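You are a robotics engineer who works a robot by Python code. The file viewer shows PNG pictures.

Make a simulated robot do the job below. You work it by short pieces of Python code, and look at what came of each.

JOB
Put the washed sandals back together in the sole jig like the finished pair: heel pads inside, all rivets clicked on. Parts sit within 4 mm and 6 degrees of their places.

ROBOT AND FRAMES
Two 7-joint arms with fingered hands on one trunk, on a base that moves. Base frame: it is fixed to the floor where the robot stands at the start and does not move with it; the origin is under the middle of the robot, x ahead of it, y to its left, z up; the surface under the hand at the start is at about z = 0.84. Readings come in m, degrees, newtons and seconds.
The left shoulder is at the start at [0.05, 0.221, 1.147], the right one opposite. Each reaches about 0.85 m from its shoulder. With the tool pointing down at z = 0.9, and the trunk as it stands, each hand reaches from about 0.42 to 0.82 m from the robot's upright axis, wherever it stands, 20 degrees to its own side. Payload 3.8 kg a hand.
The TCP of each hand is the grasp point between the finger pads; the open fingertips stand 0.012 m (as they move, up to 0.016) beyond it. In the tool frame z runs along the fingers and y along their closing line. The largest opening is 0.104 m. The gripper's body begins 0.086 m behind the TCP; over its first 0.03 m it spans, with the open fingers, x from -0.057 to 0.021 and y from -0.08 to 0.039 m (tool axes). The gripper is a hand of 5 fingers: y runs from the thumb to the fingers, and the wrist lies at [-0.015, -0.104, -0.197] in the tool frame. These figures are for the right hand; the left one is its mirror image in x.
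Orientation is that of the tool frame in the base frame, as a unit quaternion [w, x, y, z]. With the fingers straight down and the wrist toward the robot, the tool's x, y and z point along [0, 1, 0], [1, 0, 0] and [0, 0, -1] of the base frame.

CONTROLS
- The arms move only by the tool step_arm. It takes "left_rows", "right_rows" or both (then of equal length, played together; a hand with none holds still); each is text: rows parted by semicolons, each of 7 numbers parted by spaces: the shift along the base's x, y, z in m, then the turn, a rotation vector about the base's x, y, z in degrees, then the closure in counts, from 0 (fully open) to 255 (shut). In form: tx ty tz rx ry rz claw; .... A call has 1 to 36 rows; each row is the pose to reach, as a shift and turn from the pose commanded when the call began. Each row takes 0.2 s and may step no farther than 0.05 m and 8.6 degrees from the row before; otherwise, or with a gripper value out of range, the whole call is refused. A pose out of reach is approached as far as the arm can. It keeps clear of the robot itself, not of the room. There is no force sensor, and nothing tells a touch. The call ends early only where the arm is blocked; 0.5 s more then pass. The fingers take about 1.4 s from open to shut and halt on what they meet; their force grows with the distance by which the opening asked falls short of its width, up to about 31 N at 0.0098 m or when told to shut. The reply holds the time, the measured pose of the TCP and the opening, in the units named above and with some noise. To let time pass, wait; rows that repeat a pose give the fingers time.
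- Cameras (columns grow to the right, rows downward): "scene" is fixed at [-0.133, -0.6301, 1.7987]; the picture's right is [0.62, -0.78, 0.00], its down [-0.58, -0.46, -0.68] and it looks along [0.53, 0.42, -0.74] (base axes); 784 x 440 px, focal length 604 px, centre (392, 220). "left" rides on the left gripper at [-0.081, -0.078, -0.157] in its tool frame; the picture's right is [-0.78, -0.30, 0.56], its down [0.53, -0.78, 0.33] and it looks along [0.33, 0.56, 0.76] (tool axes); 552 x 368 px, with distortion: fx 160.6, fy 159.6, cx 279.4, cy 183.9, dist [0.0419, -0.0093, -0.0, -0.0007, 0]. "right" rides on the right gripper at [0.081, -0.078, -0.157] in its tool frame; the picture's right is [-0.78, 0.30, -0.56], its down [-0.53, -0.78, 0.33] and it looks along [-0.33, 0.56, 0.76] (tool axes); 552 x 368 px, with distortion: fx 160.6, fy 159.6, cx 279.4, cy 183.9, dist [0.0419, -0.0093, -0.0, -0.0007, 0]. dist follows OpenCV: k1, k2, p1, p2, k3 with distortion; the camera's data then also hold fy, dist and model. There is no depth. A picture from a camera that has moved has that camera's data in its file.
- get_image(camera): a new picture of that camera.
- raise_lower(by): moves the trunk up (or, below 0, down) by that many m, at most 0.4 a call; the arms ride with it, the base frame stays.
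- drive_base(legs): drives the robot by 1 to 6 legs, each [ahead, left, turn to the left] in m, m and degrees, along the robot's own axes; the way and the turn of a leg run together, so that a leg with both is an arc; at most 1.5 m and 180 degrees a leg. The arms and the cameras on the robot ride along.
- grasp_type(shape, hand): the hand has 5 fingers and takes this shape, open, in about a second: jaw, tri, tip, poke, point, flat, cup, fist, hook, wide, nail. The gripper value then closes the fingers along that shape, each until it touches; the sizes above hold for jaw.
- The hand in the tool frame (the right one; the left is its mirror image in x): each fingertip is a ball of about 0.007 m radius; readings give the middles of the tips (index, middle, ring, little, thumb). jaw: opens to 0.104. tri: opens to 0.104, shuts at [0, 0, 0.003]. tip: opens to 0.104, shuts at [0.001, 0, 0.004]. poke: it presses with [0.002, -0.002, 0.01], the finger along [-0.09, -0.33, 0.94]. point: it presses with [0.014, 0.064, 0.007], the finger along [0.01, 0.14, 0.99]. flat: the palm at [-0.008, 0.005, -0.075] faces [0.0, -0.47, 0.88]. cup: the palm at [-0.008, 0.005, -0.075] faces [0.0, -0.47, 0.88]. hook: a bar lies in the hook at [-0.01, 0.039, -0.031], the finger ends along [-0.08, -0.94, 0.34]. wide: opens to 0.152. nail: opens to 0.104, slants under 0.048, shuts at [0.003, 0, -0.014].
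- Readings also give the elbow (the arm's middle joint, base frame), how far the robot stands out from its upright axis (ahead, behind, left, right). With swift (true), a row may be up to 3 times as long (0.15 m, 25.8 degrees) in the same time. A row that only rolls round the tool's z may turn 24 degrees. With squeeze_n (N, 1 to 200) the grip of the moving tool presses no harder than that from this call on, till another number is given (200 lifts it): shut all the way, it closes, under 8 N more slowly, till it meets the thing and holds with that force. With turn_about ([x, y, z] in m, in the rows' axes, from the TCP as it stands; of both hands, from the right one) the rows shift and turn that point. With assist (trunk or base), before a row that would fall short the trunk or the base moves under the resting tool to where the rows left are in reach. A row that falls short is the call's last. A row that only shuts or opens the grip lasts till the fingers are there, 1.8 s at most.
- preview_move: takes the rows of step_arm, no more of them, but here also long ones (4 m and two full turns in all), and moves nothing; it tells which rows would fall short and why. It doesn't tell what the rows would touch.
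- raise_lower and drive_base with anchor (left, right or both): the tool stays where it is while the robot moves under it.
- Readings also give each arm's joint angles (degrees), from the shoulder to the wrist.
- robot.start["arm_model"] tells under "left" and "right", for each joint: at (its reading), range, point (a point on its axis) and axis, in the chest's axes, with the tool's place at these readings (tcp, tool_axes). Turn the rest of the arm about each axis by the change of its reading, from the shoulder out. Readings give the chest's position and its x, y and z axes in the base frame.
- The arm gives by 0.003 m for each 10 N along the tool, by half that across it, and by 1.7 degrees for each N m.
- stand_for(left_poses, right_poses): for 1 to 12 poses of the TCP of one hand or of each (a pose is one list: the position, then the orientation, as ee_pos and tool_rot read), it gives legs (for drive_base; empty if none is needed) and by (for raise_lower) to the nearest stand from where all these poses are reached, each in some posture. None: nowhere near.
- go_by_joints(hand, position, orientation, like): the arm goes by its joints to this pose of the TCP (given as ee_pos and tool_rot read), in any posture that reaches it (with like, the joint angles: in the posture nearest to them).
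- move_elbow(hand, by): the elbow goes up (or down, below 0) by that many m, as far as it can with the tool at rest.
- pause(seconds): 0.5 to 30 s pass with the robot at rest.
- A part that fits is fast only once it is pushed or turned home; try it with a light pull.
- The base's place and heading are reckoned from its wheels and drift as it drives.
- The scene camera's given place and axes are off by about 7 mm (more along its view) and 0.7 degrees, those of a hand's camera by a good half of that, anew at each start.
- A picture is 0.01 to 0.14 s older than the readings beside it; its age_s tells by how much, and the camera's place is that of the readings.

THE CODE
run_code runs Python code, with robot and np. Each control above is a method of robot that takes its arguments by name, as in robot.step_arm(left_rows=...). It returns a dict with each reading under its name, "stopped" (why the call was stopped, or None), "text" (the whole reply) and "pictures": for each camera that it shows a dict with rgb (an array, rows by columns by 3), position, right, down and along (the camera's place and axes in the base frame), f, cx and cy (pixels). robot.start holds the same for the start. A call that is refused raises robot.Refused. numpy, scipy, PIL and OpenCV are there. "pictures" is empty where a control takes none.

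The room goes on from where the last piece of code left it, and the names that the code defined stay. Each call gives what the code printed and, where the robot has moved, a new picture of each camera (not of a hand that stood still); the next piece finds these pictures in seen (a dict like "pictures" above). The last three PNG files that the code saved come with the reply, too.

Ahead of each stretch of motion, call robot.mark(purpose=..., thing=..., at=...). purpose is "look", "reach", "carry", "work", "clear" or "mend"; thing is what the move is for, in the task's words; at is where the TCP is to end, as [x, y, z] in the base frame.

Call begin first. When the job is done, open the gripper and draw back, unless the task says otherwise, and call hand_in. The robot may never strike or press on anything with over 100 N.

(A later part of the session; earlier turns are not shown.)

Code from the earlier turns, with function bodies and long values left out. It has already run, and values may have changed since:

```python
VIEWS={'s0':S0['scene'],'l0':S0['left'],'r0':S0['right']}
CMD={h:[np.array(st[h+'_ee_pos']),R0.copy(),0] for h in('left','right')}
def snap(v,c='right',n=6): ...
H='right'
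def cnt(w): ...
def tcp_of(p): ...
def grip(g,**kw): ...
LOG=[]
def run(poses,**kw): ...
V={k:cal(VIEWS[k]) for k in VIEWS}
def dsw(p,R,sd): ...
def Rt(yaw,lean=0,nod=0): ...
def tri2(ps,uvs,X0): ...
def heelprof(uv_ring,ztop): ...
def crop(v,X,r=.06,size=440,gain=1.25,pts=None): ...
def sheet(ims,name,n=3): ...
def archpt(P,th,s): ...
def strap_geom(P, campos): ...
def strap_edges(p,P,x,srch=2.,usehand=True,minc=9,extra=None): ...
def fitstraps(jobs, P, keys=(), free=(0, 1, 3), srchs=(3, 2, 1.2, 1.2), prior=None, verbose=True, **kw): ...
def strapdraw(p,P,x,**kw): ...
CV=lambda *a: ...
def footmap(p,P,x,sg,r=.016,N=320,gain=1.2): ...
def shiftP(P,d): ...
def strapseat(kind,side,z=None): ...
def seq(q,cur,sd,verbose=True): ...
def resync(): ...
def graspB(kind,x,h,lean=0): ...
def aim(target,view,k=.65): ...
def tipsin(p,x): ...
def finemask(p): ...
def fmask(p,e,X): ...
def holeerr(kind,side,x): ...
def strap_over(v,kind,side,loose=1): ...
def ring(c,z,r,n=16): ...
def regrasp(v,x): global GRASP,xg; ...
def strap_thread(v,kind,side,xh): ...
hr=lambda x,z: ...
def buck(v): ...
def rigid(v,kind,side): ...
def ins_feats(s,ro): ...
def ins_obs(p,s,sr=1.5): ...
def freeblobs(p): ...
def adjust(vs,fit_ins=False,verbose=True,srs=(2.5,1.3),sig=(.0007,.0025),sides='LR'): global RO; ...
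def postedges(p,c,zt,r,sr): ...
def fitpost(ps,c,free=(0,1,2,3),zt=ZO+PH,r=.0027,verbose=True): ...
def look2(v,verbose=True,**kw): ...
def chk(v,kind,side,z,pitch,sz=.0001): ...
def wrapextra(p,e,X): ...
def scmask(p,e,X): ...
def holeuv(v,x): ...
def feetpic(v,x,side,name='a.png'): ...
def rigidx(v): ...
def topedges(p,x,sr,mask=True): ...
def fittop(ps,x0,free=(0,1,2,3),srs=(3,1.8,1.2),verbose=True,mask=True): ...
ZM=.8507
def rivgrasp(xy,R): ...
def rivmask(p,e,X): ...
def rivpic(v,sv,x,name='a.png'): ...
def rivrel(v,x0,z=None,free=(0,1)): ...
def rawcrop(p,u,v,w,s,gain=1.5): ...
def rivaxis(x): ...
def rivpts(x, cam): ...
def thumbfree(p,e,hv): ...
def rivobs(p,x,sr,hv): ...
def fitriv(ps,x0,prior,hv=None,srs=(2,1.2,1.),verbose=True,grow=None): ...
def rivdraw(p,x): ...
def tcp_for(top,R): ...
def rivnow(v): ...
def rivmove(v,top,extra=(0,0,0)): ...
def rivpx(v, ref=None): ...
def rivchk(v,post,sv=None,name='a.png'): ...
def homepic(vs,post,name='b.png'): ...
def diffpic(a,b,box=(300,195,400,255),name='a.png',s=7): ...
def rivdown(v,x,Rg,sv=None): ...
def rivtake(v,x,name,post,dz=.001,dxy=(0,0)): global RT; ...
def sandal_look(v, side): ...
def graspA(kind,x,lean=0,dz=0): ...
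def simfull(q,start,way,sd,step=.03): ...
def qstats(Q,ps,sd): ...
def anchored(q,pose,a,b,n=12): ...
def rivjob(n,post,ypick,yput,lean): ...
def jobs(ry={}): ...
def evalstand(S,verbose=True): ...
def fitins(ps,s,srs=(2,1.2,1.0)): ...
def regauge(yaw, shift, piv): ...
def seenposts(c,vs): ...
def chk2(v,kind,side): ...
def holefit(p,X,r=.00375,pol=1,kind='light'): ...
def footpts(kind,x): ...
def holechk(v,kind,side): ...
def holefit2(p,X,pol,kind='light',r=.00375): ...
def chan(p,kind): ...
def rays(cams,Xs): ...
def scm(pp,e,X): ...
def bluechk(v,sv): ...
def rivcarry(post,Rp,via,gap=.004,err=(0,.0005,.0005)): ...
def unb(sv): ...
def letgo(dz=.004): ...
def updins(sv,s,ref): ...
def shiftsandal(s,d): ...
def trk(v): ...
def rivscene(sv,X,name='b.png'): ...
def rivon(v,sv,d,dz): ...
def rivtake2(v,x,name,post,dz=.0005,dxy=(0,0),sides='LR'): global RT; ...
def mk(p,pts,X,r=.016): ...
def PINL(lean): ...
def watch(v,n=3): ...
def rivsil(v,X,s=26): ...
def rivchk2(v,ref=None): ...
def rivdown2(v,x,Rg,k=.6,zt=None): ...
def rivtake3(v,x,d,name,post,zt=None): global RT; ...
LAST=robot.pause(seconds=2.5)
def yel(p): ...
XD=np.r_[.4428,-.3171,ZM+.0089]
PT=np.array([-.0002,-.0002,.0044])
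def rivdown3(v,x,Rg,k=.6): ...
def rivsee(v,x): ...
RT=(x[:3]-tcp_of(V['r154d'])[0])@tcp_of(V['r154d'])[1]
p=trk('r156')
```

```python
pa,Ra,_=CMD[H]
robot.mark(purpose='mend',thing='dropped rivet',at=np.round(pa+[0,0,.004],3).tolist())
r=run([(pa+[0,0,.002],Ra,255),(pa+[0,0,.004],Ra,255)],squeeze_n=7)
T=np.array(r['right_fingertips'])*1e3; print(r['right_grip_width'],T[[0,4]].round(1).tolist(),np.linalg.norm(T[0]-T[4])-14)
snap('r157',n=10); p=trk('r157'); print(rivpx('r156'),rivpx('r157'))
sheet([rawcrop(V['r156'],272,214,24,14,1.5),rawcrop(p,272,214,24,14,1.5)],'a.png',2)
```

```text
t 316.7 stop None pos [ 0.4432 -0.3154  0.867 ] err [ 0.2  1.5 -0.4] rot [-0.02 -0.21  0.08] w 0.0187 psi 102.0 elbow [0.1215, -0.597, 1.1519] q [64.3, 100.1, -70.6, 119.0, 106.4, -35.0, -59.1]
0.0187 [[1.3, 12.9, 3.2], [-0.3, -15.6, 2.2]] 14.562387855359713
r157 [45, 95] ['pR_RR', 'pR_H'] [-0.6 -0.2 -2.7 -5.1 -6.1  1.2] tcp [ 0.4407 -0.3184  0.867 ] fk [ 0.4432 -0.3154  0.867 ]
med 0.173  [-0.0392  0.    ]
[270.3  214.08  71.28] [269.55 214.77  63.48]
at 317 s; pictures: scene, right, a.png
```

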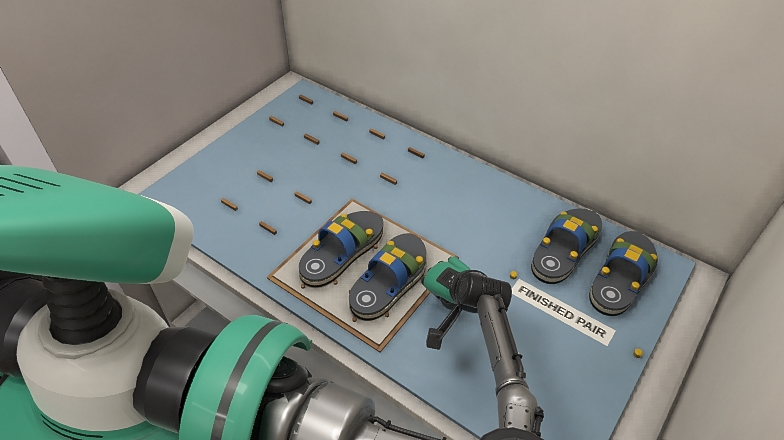

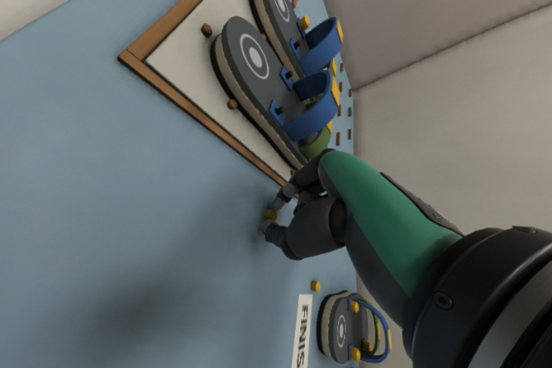

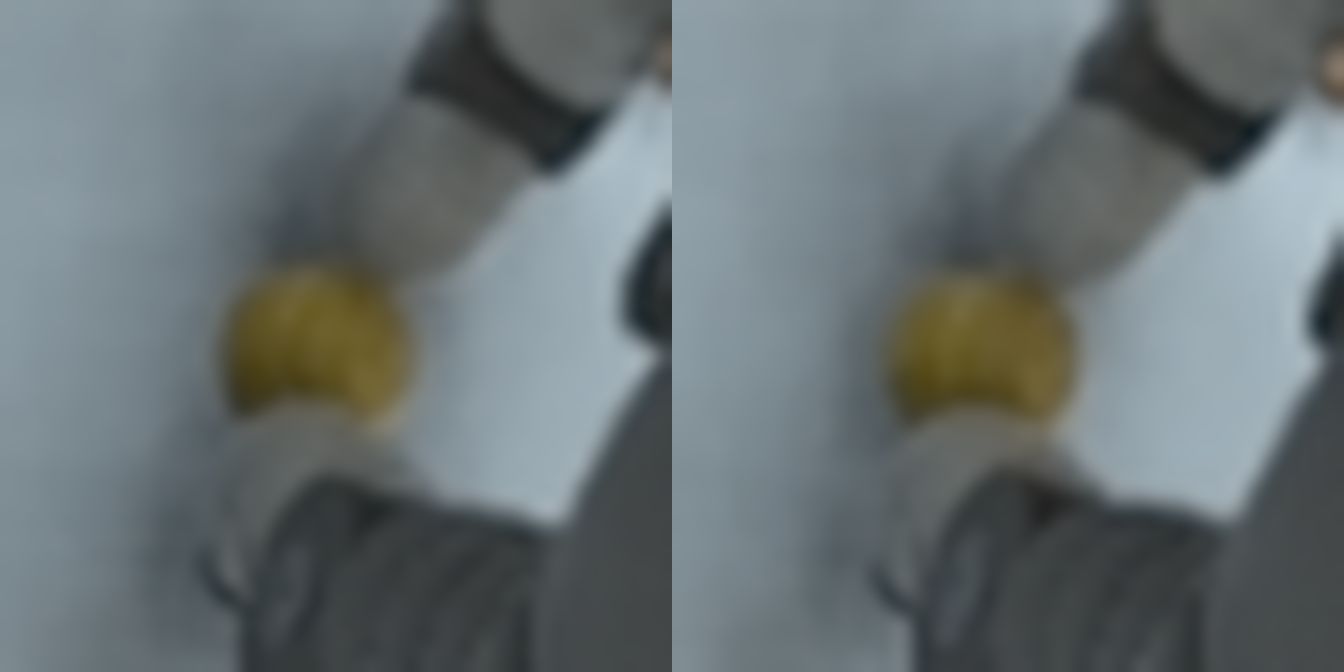

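```python
names=[k for k in VIEWS if k.startswith('r') and k[1:4].isdigit() and int(k[1:4])>=105]
for k in names:
    try:
        p=V[k]; T=p['tips']*1e3; g=np.linalg.norm(T[0]-T[4])-14
        if g<16: print(k,rivpx(k),'gap',round(g,1),'fk',p['tcp'].round(4),'map',tcp_of(p)[0].round(4))
    except Exception as e: print(k,e)
```

```text
r115 [271.87 214.9   89.73] gap 13.8 fk [ 0.5738 -0.2334  0.8643] map [ 0.5734 -0.2322  0.8663]
r115u [272.7  214.43  80.56] gap 10.4 fk [ 0.5754 -0.2329  0.8776] map [ 0.5733 -0.2322  0.8763]
r116 [271.27 214.35 114.63] gap 10.6 fk [ 0.4696 -0.2264  0.9108] map [ 0.4689 -0.2271  0.9113]
r117 [271.67 214.75 113.01] gap 10.6 fk [ 0.4704 -0.2258  0.9024] map [ 0.4691 -0.2263  0.9036]
r118 [273.   214.1  108.61] gap 7.1 fk [ 0.4698 -0.2249  0.8971] map [ 0.4693 -0.2267  0.8981]
r119 [273.01 213.73 113.93] gap 10.9 fk [ 0.4685 -0.2256  0.9014] map [ 0.4692 -0.2277  0.9013]
r121 [272.45 214.51  90.87] gap 11.8 fk [ 0.627  -0.1433  0.865 ] map [ 0.6257 -0.1439  0.8624]
r121u [272.58 214.52  91.09] gap 11.9 fk [ 0.6277 -0.1435  0.8765] map [ 0.6264 -0.1436  0.8771]
r122 [271.92 214.45  96.05] gap 11.5 fk [ 0.4792 -0.1572  0.9123] map [ 0.481  -0.1584  0.9108]
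r123 [271.66 214.56  99.33] gap 11.5 fk [ 0.4666 -0.1579  0.9107] map [ 0.4653 -0.1584  0.9108]
r124 [271.58 214.43 104.03] gap 11.5 fk [ 0.4661 -0.157   0.9036] map [ 0.4659 -0.1585  0.9039]
r125 [273.18 213.17 104.46] gap 8.5 fk [ 0.4672 -0.1577  0.8965] map [ 0.4656 -0.1586  0.8971]
r126 [271.92 214.4  113.13] gap 11.0 fk [ 0.4649 -0.1573  0.8995] map [ 0.4652 -0.1576  0.8997]
r127 [271.35 214.08 117.32] gap 12.1 fk [ 0.4654 -0.1585  0.9042] map [ 0.4656 -0.1581  0.9017]
r129 [270.62 213.15  67.41] gap 11.4 fk [ 0.6295 -0.1063  0.8642] map [ 0.6286 -0.1061  0.8633]
r129u [269.88 213.26  68.46] gap 12.0 fk [ 0.6309 -0.1084  0.8771] map [ 0.6299 -0.1079  0.8762]
r130 [268.61 204.3    1.31] gap -4.8 fk [ 0.3688 -0.0418  0.9136] map [ 0.3678 -0.0421  0.9128]
r134 [268.36 213.84 111.03] gap 11.0 fk [ 0.4193 -0.003   0.8728] map [ 0.4189 -0.0013  0.8716]
r135a [268.96 213.76  86.86] gap 11.3 fk [ 0.4192 -0.0031  0.8784] map [ 0.4198 -0.0028  0.8773]
r135b [268.95 213.81  86.34] gap 11.3 fk [ 0.4192 -0.0031  0.8784] map [ 0.4198 -0.0028  0.8773]
r135c [269.01 213.75  86.14] gap 11.3 fk [ 0.4192 -0.0031  0.8784] map [ 0.4198 -0.0028  0.8773]
r136 [270.42 214.18  75.54] gap 11.3 fk [ 0.3711 -0.0422  0.9106] map [ 0.3705 -0.0427  0.9105]
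r137 [270.7  214.09  76.14] gap 11.3 fk [ 0.3756 -0.0431  0.9076] map [ 0.3735 -0.0426  0.9082]
r138 [271.06 213.87  73.77] gap 10.2 fk [ 0.3728 -0.0442  0.9036] map [ 0.3721 -0.0438  0.9026]
r139 [278.69 214.64   2.03] gap -1.1 fk [ 0.3721 -0.042   0.8999] map [ 0.371  -0.0426  0.8978]
r141 [272.51 213.44  92.26] gap 11.1 fk [ 0.3752 -0.0419  0.8999] map [ 0.3737 -0.0425  0.899 ]
r142 [271.98 213.25  88.68] gap 8.9 fk [ 0.376  -0.0429  0.9029] map [ 0.3743 -0.0444  0.9013]
r143 [272.56 213.17  91.5 ] gap 8.9 fk [ 0.3738 -0.042   0.9077] map [ 0.3732 -0.0432  0.9066]
r144 [272.61 213.16  94.45] gap 8.9 fk [ 0.3765 -0.0425  0.9024] map [ 0.3747 -0.0433  0.9018]
r145 [273.35 212.71  77.29] gap 7.2 fk [ 0.3742 -0.0423  0.8979] map [ 0.3734 -0.0441  0.8976]
r146 [273.35 212.77  78.5 ] gap 7.2 fk [ 0.3741 -0.0421  0.8976] map [ 0.3737 -0.0438  0.8969]
r147 [272.46 213.25  72.62] gap 7.5 fk [ 0.3753 -0.0435  0.9017] map [ 0.3735 -0.0433  0.8978]
r149c [270.49 213.53  74.48] gap 9.6 fk [ 0.5293 -0.3572  0.8627] map [ 0.5284 -0.3568  0.8631]
r149 [270.45 214.06  78.51] gap 10.1 fk [ 0.529  -0.3577  0.8629] map [ 0.5287 -0.3574  0.865 ]
r149u [269.73 213.65  70.49] gap 12.8 fk [ 0.5294 -0.3584  0.8718] map [ 0.5286 -0.3581  0.87  ]
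r150 [269.6  213.73  71.12] gap 11.2 fk [ 0.5296 -0.3585  0.8718] map [ 0.5287 -0.3582  0.87  ]
r151 [269.5  213.86  72.45] gap 11.2 fk [ 0.5296 -0.3585  0.8717] map [ 0.5286 -0.3582  0.8699]
r152 [nan nan  0.] gap -2.3 fk [ 0.3728 -0.1024  0.9115] map [ 0.3717 -0.1022  0.9115]
r155 [270.29 214.1   71.71] gap 13.4 fk [ 0.4437 -0.3168  0.8643] map [ 0.4417 -0.3167  0.8643]
r156 [270.3  214.08  71.28] gap 13.4 fk [ 0.4437 -0.3168  0.8643] map [ 0.4409 -0.3175  0.8635]
r157 [269.55 214.77  63.48] gap 14.6 fk [ 0.4432 -0.3154  0.867 ] map [ 0.4407 -0.3184  0.867 ]
at 317 s; pictures: none, as the robot has not moved
```

```python
ks=['r115u','r121u','r135a','r143','r129u','r149u','r157','r156']
for k in ks+['r115','r121','r134','r129','r149','r141']:
    R_=V[k]['rot']; dn=R_.T@np.array([0,0,-1.]); print(k,'down in tool',dn.round(2),(V[k]['tips'][[0,4]]*1e3).round(1).tolist())
sheet([rawcrop(V[k],272,214,20,10,1.5) for k in ks],'a.png',4)
print(PT,RT)
```

```text
r115u down in tool [-0.17 -0.    0.99] [[0.6, 11.9, 3.9], [-0.5, -12.5, 3.1]]
r121u down in tool [-0.17  0.    0.98] [[0.9, 12.6, 3.5], [0.2, -13.2, 1.4]]
r135a down in tool [ 0.28 -0.    0.96] [[1.5, 12.4, 3.8], [1.0, -12.9, 2.9]]
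r143 down in tool [0.28 0.   0.96] [[1.3, 11.7, 3.5], [0.0, -11.2, 3.3]]
r129u down in tool [0.42 0.   0.91] [[1.2, 12.8, 4.5], [-0.2, -13.1, 3.1]]
r149u down in tool [ 0.34 -0.    0.94] [[1.4, 13.6, 3.2], [-0.2, -13.1, 2.0]]
r157 down in tool [ 0.35 -0.    0.94] [[1.3, 12.9, 3.2], [-0.3, -15.6, 2.2]]
r156 down in tool [ 0.35 -0.    0.94] [[1.3, 12.9, 3.2], [0.8, -14.5, 2.7]]
r115 down in tool [-0.17 -0.    0.99] [[0.8, 12.8, 5.1], [-0.3, -14.9, 3.8]]
r121 down in tool [-0.17  0.    0.99] [[1.1, 11.8, 3.1], [1.1, -14.0, 2.0]]
r134 down in tool [ 0.28 -0.    0.96] [[0.7, 11.8, 3.7], [-0.9, -13.1, 2.5]]
r129 down in tool [ 0.42 -0.    0.91] [[0.8, 13.6, 3.3], [0.5, -11.8, 2.8]]
r149 down in tool [0.34 0.   0.94] [[1.3, 10.9, 2.4], [-0.2, -13.1, 2.0]]
r141 down in tool [0.28 0.   0.96] [[1.3, 11.7, 3.5], [0.7, -13.4, 3.2]]
[-0.0002 -0.0002  0.0044] [ 0.0002992  -0.00049969  0.0048182 ]
at 317 s; pictures: a.png
```

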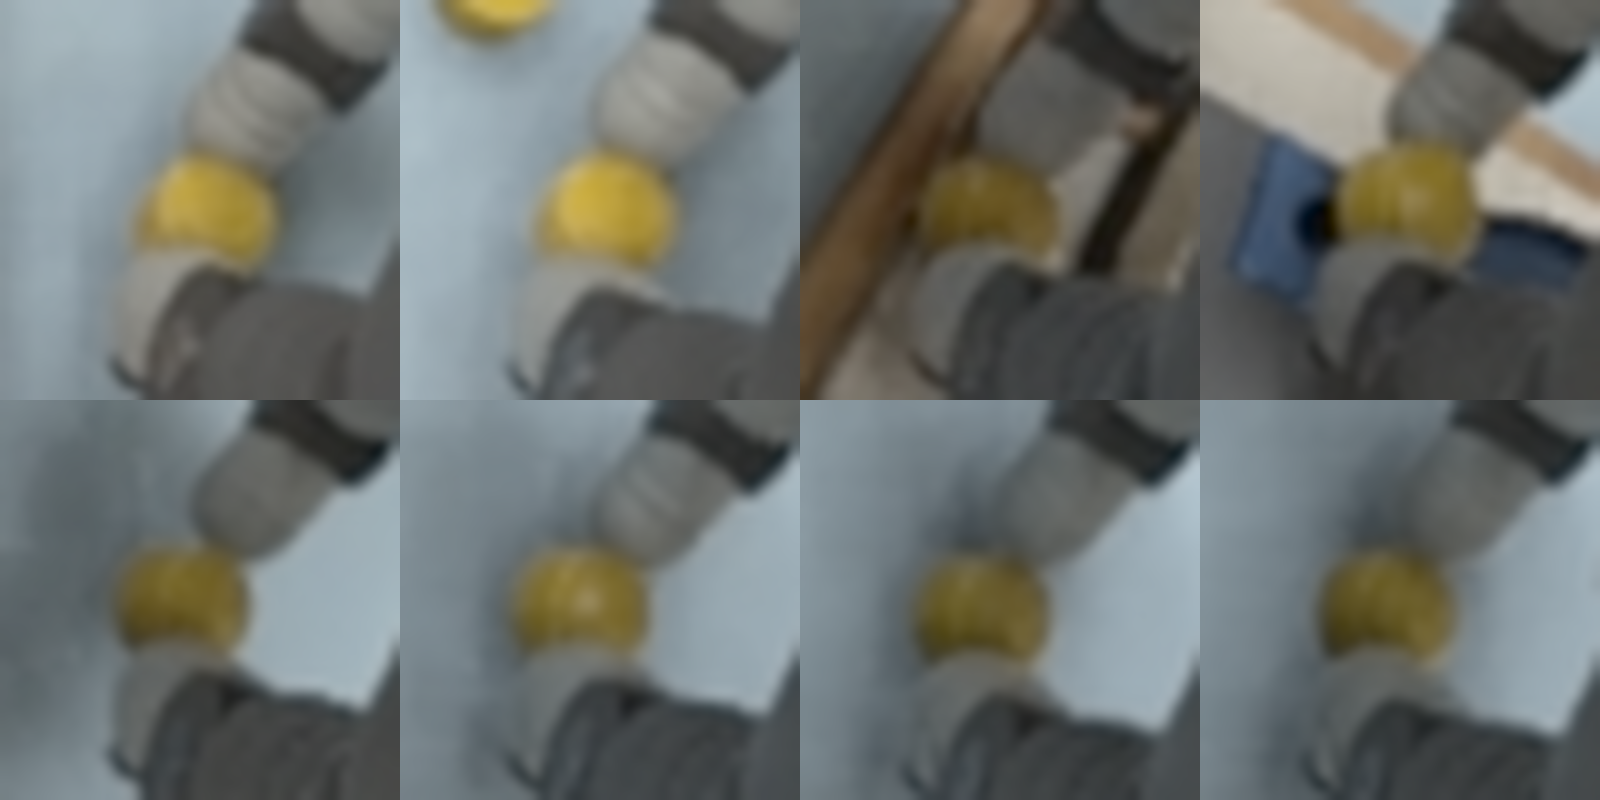

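```python
pa,Ra,_=CMD[H]
robot.mark(purpose='mend',thing='dropped rivet',at=np.round(pa-[0,0,.003],3).tolist())
r=run([(pa-[0,0,.0028],Ra,255),(pa-[0,0,.0028],Ra,cnt(.024)),(pa-[0,0,.0028],Ra,cnt(.024))],squeeze_n=10)
T=np.array(r['right_fingertips'])*1e3; print(r['right_grip_width'],T[[0,4]].round(1).tolist(),np.linalg.norm(T[0]-T[4])-14)
x,d=rivsee('r158',np.r_[XD[:2],ZM+.0089])
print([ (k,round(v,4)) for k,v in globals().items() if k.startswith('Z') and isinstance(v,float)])
```

```text
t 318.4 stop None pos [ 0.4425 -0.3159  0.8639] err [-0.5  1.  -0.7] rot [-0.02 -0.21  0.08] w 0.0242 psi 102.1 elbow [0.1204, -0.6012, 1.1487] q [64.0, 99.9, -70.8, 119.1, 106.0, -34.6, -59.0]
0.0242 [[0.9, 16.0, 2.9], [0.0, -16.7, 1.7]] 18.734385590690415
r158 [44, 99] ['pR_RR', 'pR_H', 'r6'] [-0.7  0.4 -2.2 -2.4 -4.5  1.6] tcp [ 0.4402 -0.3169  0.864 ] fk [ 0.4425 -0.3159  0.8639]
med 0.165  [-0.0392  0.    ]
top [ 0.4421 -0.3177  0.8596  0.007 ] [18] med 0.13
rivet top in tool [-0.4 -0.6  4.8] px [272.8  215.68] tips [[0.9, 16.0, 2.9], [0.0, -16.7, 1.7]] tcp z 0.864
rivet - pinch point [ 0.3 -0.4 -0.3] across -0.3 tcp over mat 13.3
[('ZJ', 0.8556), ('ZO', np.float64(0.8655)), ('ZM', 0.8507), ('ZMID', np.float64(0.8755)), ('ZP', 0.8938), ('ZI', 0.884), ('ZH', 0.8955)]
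at 318 s; pictures: scene, right, a.png
```

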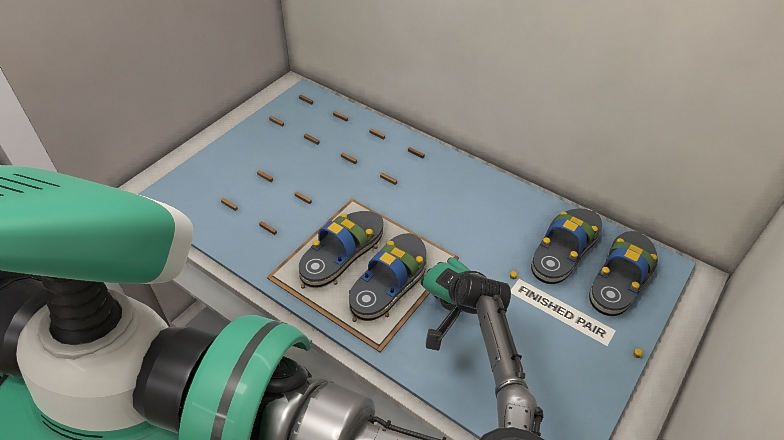

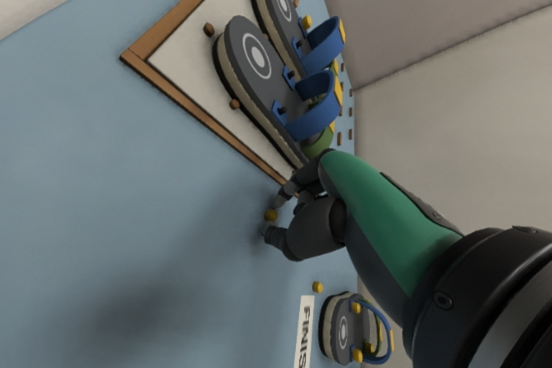

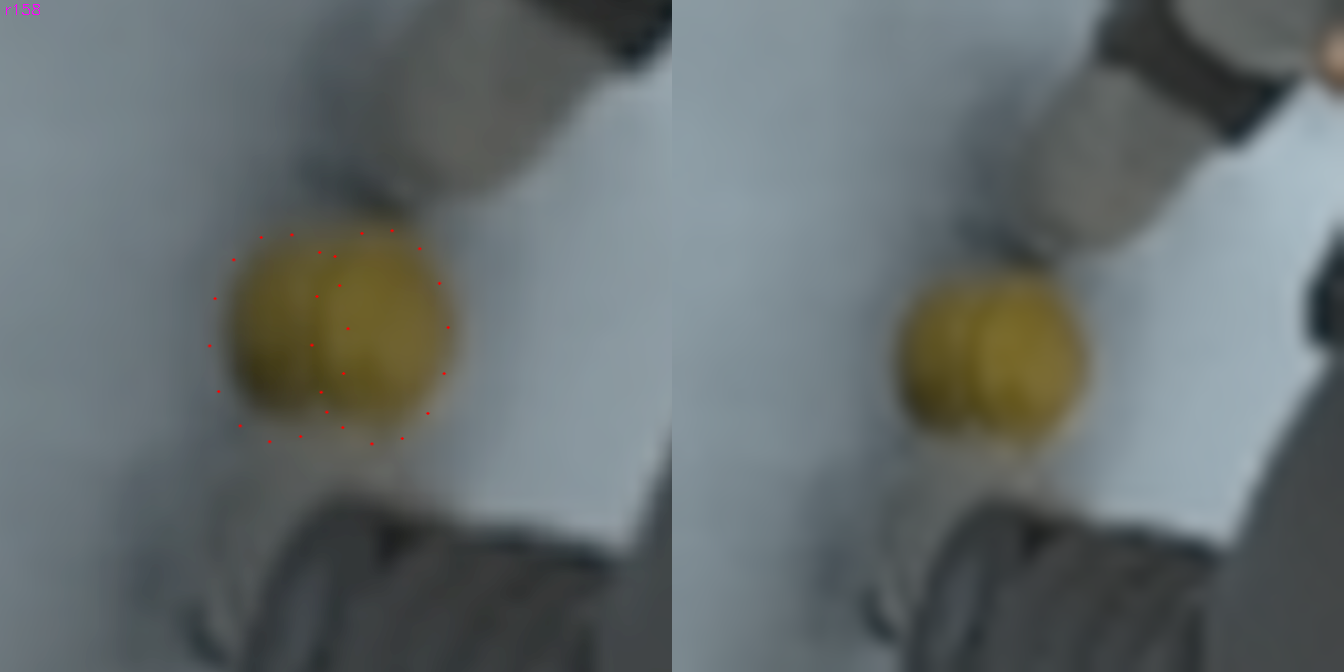

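```python
pa,Ra,_=CMD[H]
def tipinfo():
    T=np.array(LAST['right_fingertips'])*1e3; g=np.linalg.norm(T[0]-T[4])-14; print('w',round(LAST['right_grip_width']*1e3,1),'gap',round(g,1),T[[0,4]].round(1).tolist()); return g
robot.mark(purpose='mend',thing='dropped rivet',at=np.round(pa+[0,0,.001],3).tolist())
r=run([(pa+[0.0003,-.0003,.0013],Ra,cnt(.0205))],squeeze_n=10); g=tipinfo()
x,d=rivsee('r159',x)
```

```text
t 319.0 stop None pos [ 0.4432 -0.3152  0.8656] err [-0.1  2.  -0.3] rot [-0.02 -0.21  0.08] w 0.0188 psi 102.0 elbow [0.1204, -0.5993, 1.1467] q [64.1, 100.0, -70.6, 119.2, 106.1, -34.8, -58.9]
w 18.8 gap 19.2 [[0.2, 16.9, 3.7], [-0.4, -16.3, 3.7]]
r159 [46, 98] ['pR_RR', 'pR_H'] [-0.1  0.6 -0.8 -3.8 -7.2  0.8] tcp [ 0.4399 -0.3176  0.8658] fk [ 0.4432 -0.3152  0.8656]
med 0.183  [-0.0392  0.    ]
top [ 0.4428 -0.3185  0.8596  0.007 ] [12] med 0.22
rivet top in tool [-0.7 -0.5  6.9] px [272.05 216.05] tips [[0.2, 16.9, 3.7], [-0.4, -16.3, 3.7]] tcp z 0.8658
rivet - pinch point [ 1.2 -0.4 -2.1] across -1.3 tcp over mat 15.1
at 319 s; pictures: scene, right, a.png
```

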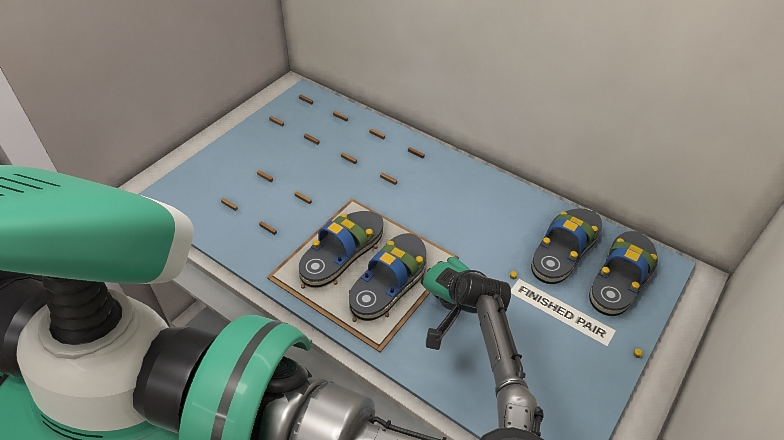

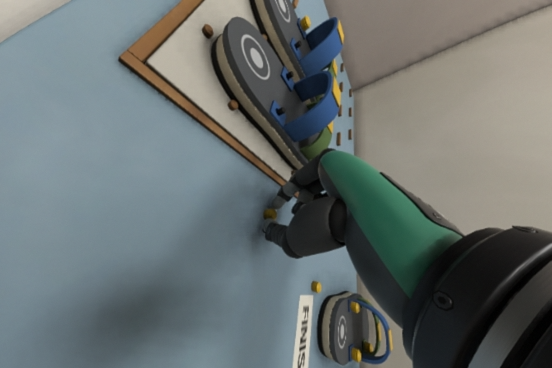

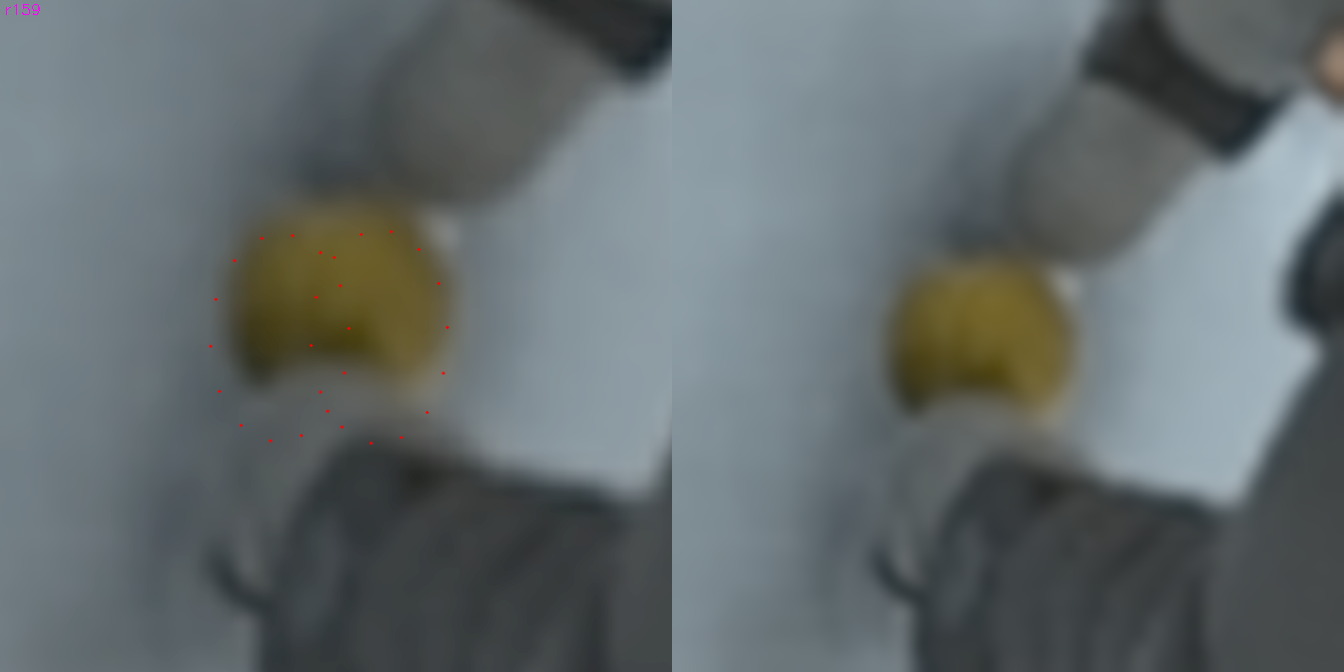

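```python
for i in range(4):
    r=robot.get_image(camera='right'); print(r.get('t'),r.get('right_grip_width'),r.get('right_ee_pos'),None if r.get('right_fingertips') is None else (np.array(r['right_fingertips'])[[0,4]]*1e3).round(1).tolist())
print(r['text'][:600])
```

```text
None None None None
None None None None
None None None None
None None None None
taken
at 319 s; pictures: none, as the robot has not moved
```

```python
r=robot.pause(seconds=.5); LAST.update({k:v for k,v in r.items() if k!='pictures'}); print(r['t'],r['right_ee_pos']); g=tipinfo()
snap('r160',n=10); p=trk('r160')
sheet([rawcrop(V[k],272,214,20,12,1.5) for k in ['r156','r158','r159','r160']],'a.png',4)
```

```text
319.5 [0.4432, -0.3153, 0.8656]
w 19.5 gap 21.8 [[0.2, 16.9, 3.7], [0.1, -18.9, 2.6]]
r160 [46, 97] ['pR_RR', 'pR_H'] [-0.   0.6 -0.8 -3.6 -7.1  0.9] tcp [ 0.4399 -0.3176  0.8659] fk [ 0.4432 -0.3153  0.8656]
med 0.171  [-0.0392  0.    ]
at 320 s; pictures: scene, a.png
```

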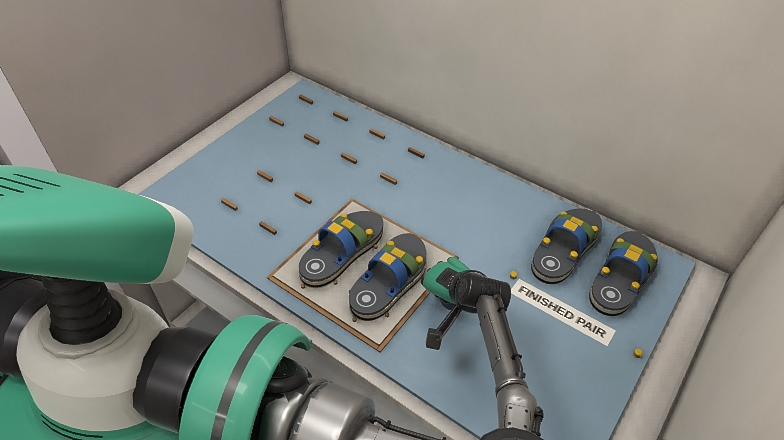

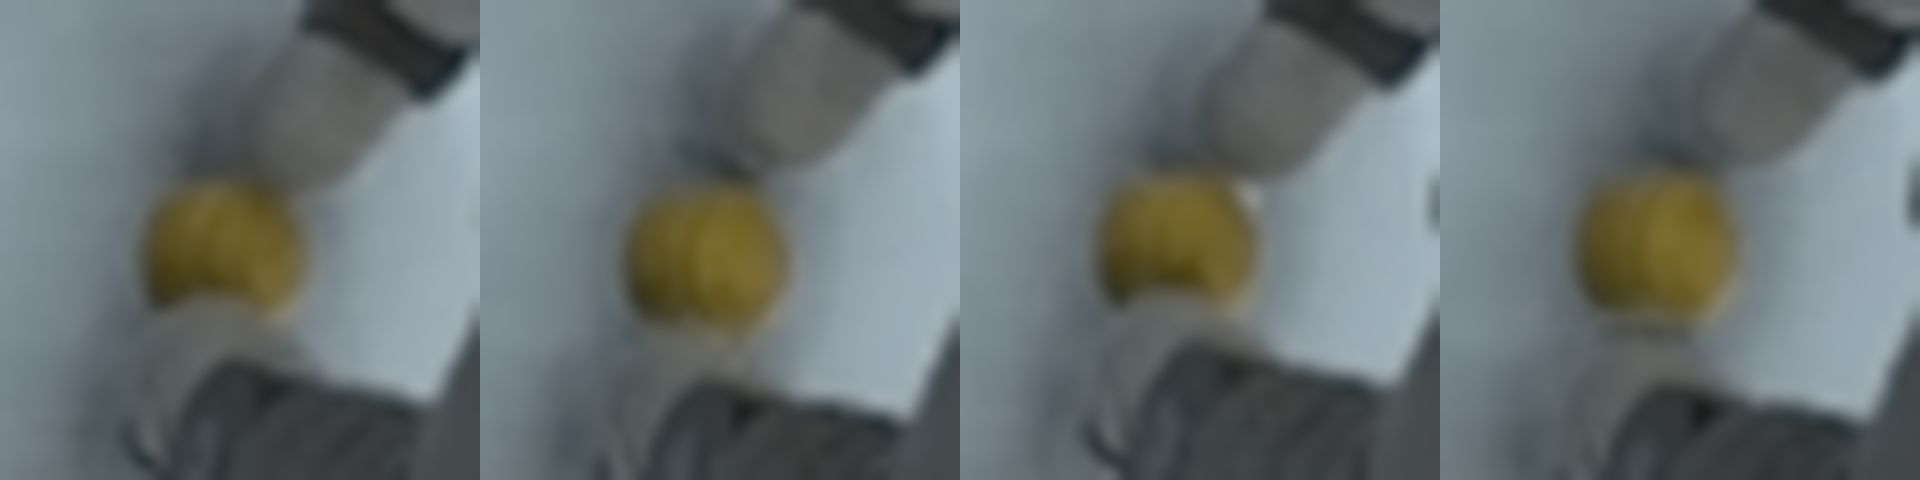

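```python
x,d=rivsee('r160',np.r_[.4425,-.317,ZM+.0089])
print(CMD[H][0])
```

```text
r160 [46, 97] ['pR_RR', 'pR_H'] [-0.   0.6 -0.8 -3.6 -7.   0.8] tcp [ 0.4399 -0.3176  0.8659] fk [ 0.4432 -0.3153  0.8656]
med 0.176  [-0.0392  0.    ]
top [ 0.4433 -0.3161  0.8596  0.007 ] [26] med 0.16
rivet top in tool [-0.8  2.   7. ] px [272.75 214.16] tips [[0.2, 16.9, 3.7], [0.1, -18.9, 2.6]] tcp z 0.8659
rivet - pinch point [ 1.7  2.  -2.2] across -1.4 tcp over mat 15.2
[ 0.44325459 -0.31715768  0.86593531]
at 320 s; pictures: a.png
```

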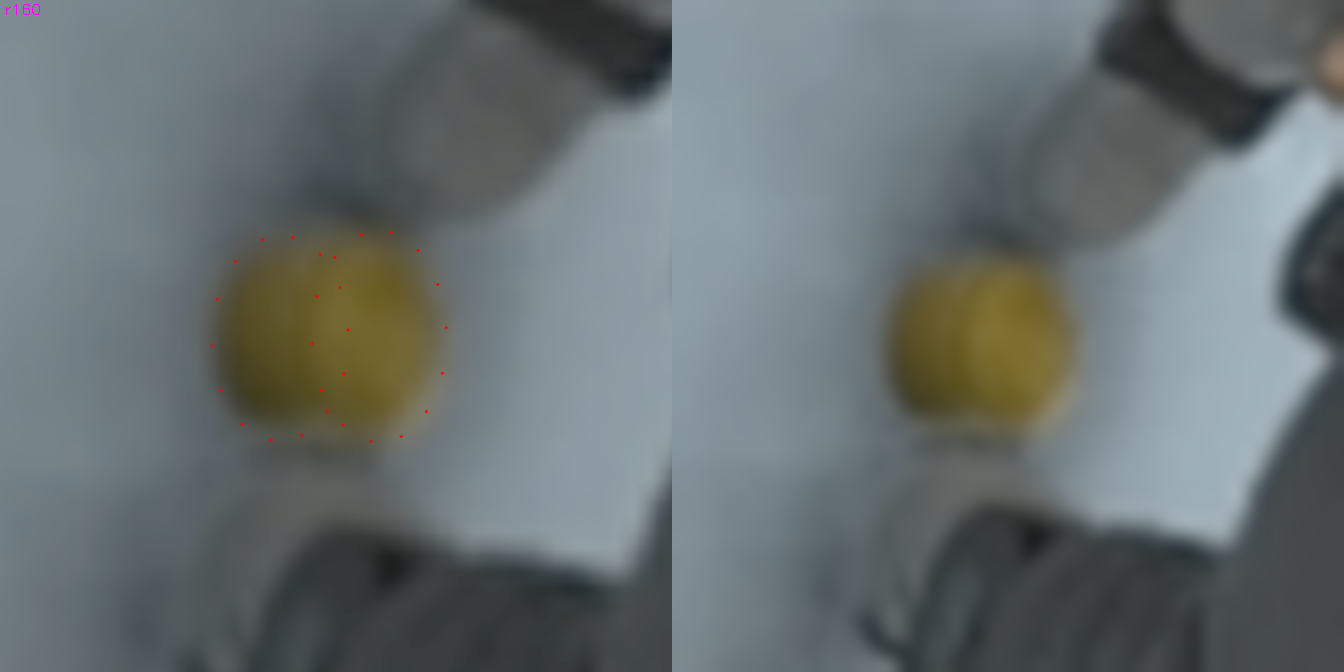

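```python
pa,Ra,g0=CMD[H]
pn=pa+[.0012,.0012,-.0005]
robot.mark(purpose='mend',thing='dropped rivet',at=np.round(pn,3).tolist())
r=run([(pn,Ra,g0)],squeeze_n=5); g=tipinfo()
x,d=rivsee('r161',x)
```

```text
t 320.1 stop None pos [ 0.4427 -0.315   0.8659] err [-1.8  1.   0.5] rot [-0.02 -0.21  0.08] w 0.0195 psi 101.9 elbow [0.121, -0.5981, 1.1517] q [64.1, 99.7, -70.5, 118.9, 106.0, -34.9, -58.8]
w 19.5 gap 21.8 [[0.2, 16.9, 3.7], [0.1, -18.9, 2.6]]
r161 [43, 98] ['pR_RR', 'pR_H'] [-0.5  0.1 -2.4 -5.2 -4.9  3.7] tcp [ 0.441  -0.3169  0.8656] fk [ 0.4427 -0.315   0.8659]
med 0.178  [-0.0392  0.    ]
top [ 0.4426 -0.3166  0.8596  0.007 ] [23] med 0.22
rivet top in tool [0.6 0.6 6.1] px [271.79 214.6 ] tips [[0.2, 16.9, 3.7], [0.1, -18.9, 2.6]] tcp z 0.8656
rivet - pinch point [-0.   0.8 -1.9] across 0.1 tcp over mat 14.9
at 320 s; pictures: scene, a.png
```

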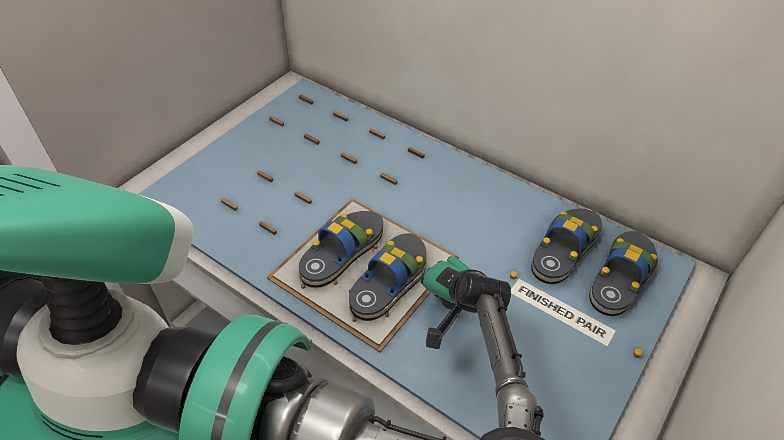

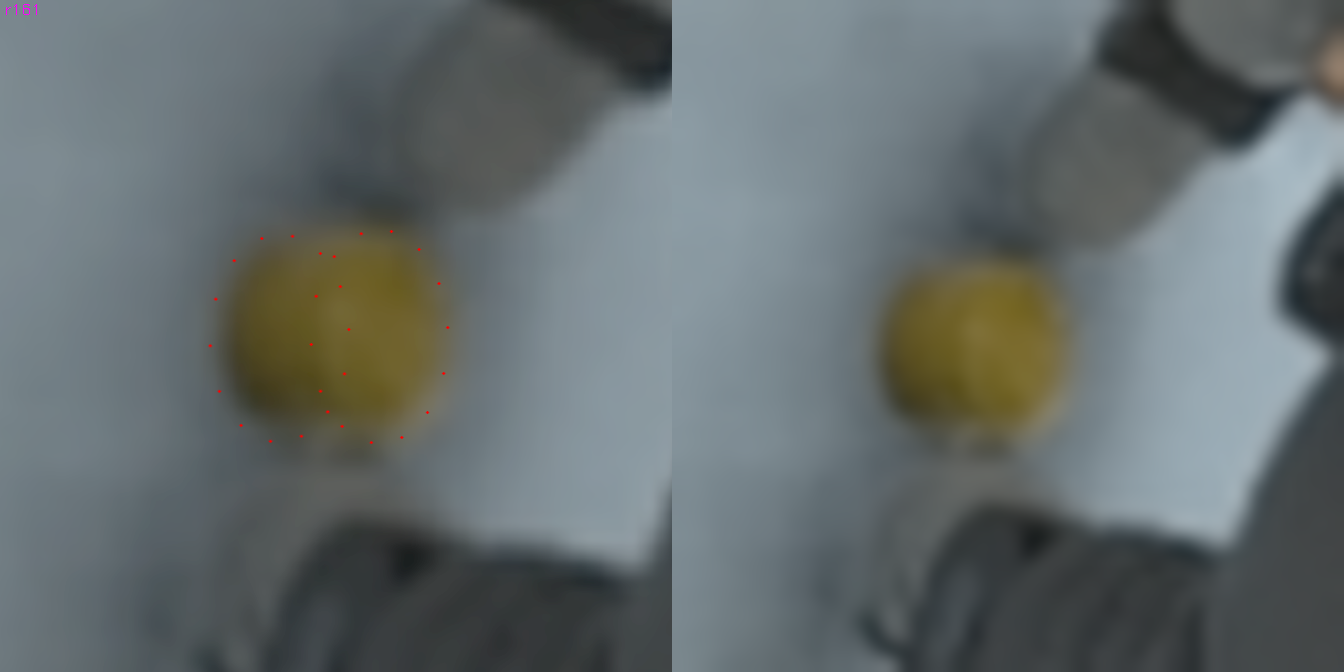

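```python
r=grip(255,squeeze_n=5); g=tipinfo()
snap('r162',n=10); p=trk('r162'); print(rivpx('r161'),rivpx('r162'))
sheet([rawcrop(V[k],272,214,20,12,1.5) for k in ['r135a','r156','r161','r162']],'a.png',4)
```

```text
t 321.2 stop None pos [ 0.4427 -0.3151  0.8659] err [-1.8  0.9  0.5] rot [-0.02 -0.21  0.08] w 0.0113 psi 101.9 elbow [0.121, -0.5981, 1.1517] q [64.1, 99.7, -70.5, 118.9, 105.9, -34.9, -58.8]
w 11.3 gap 10.2 [[1.1, 10.0, 3.8], [-0.4, -14.1, 2.4]]
r162 [42, 97] ['pR_RR', 'pR_H', 'r6'] [-0.5 -0.1 -1.5 -3.6 -2.9  1.5] tcp [ 0.4416 -0.3161  0.8654] fk [ 0.4427 -0.3151  0.8659]
med 0.18  [-0.0392  0.    ]
[269.38 214.36  88.87] [268.7  214.21  71.12]
at 321 s; pictures: scene, right, a.png
```

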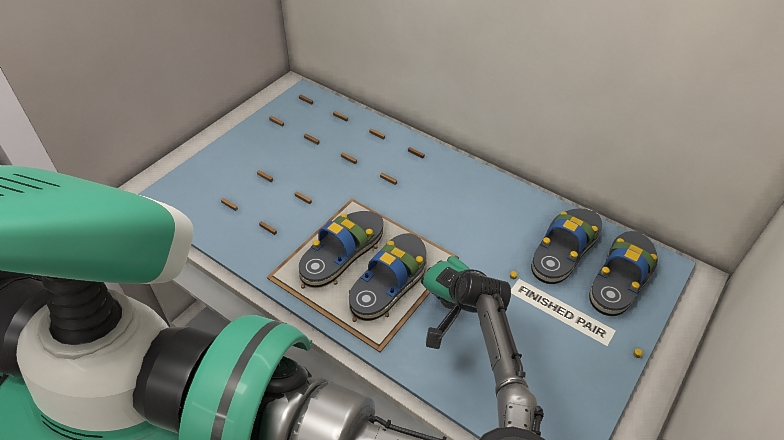

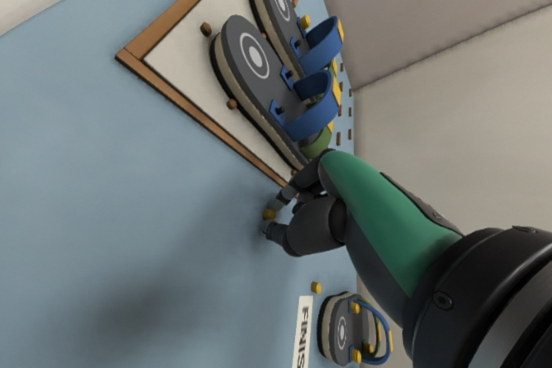

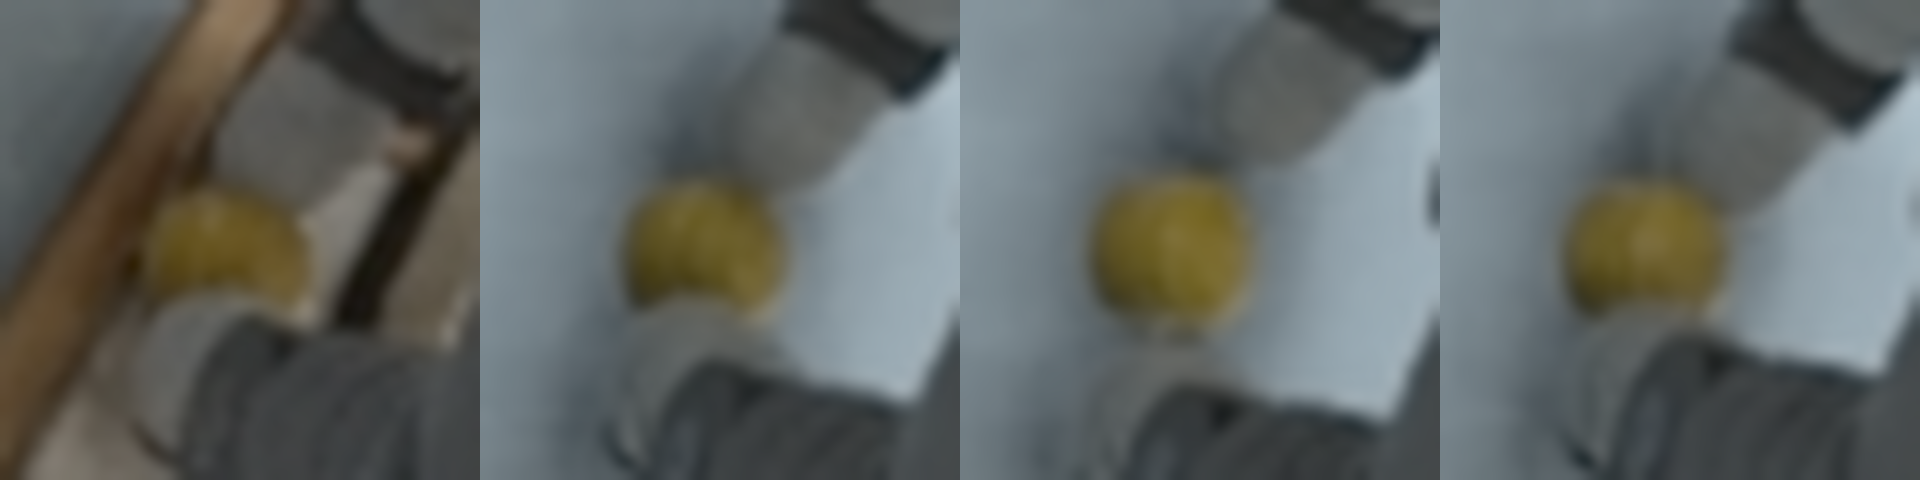

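```python
pa,Ra,_=CMD[H]
robot.mark(purpose='mend',thing='dropped rivet',at=np.round(pa+[0,0,.004],3).tolist())
r=run([(pa+[0,0,.002],Ra,255),(pa+[0,0,.004],Ra,255)]); g=tipinfo()
snap('r163',n=10); p=trk('r163'); print(rivpx('r162'),rivpx('r163'))
sheet([rawcrop(V[k],272,214,20,12,1.5) for k in ['r135a','r149u','r162','r163']],'a.png',4)
import types
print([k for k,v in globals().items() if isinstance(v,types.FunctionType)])
```

```text
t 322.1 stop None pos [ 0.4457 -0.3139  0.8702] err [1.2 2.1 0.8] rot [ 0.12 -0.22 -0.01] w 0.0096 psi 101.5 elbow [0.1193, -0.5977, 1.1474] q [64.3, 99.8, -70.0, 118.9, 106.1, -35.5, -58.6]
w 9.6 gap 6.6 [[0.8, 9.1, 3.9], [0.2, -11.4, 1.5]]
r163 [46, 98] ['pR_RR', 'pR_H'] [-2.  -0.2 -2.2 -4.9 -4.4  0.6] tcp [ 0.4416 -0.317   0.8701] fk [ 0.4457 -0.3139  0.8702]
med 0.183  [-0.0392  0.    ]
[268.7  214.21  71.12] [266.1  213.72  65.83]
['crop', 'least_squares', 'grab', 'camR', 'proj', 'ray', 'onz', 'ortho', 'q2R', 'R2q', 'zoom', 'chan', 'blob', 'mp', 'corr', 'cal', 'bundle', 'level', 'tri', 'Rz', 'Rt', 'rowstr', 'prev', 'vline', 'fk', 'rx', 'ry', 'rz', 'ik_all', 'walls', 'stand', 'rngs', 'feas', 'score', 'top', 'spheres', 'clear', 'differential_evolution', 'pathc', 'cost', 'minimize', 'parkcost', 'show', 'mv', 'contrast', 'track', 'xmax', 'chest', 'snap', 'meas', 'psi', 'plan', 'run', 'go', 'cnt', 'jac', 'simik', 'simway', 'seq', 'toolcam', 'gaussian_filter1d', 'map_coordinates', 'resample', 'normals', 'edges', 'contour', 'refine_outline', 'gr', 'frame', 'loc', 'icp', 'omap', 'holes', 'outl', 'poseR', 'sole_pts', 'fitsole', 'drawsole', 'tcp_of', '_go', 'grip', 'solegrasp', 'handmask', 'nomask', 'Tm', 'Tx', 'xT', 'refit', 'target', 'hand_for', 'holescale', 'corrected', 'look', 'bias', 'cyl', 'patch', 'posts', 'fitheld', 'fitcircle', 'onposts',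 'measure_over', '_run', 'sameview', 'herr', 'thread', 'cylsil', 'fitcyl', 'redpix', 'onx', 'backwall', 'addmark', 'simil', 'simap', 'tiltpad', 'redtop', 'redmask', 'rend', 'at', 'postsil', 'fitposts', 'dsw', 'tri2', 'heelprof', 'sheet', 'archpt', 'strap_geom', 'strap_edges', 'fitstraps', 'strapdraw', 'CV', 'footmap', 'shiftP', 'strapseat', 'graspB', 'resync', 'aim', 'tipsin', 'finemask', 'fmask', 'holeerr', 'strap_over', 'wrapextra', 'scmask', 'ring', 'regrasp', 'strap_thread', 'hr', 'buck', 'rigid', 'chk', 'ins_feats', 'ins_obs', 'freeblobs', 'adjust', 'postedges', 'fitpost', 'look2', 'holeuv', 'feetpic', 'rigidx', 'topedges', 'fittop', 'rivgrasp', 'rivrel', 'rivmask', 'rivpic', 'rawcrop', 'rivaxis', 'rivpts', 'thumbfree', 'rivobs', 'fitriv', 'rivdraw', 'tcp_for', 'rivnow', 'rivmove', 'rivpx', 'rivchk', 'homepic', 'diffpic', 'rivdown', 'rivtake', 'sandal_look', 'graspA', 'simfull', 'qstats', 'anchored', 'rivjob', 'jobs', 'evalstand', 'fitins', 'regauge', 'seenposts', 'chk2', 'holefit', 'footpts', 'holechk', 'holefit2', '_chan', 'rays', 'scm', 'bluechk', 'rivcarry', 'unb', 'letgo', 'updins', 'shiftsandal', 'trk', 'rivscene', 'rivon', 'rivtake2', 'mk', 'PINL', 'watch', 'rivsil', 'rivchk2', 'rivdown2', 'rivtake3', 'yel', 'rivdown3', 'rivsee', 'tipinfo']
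at 322 s; pictures: scene, right, a.png
```

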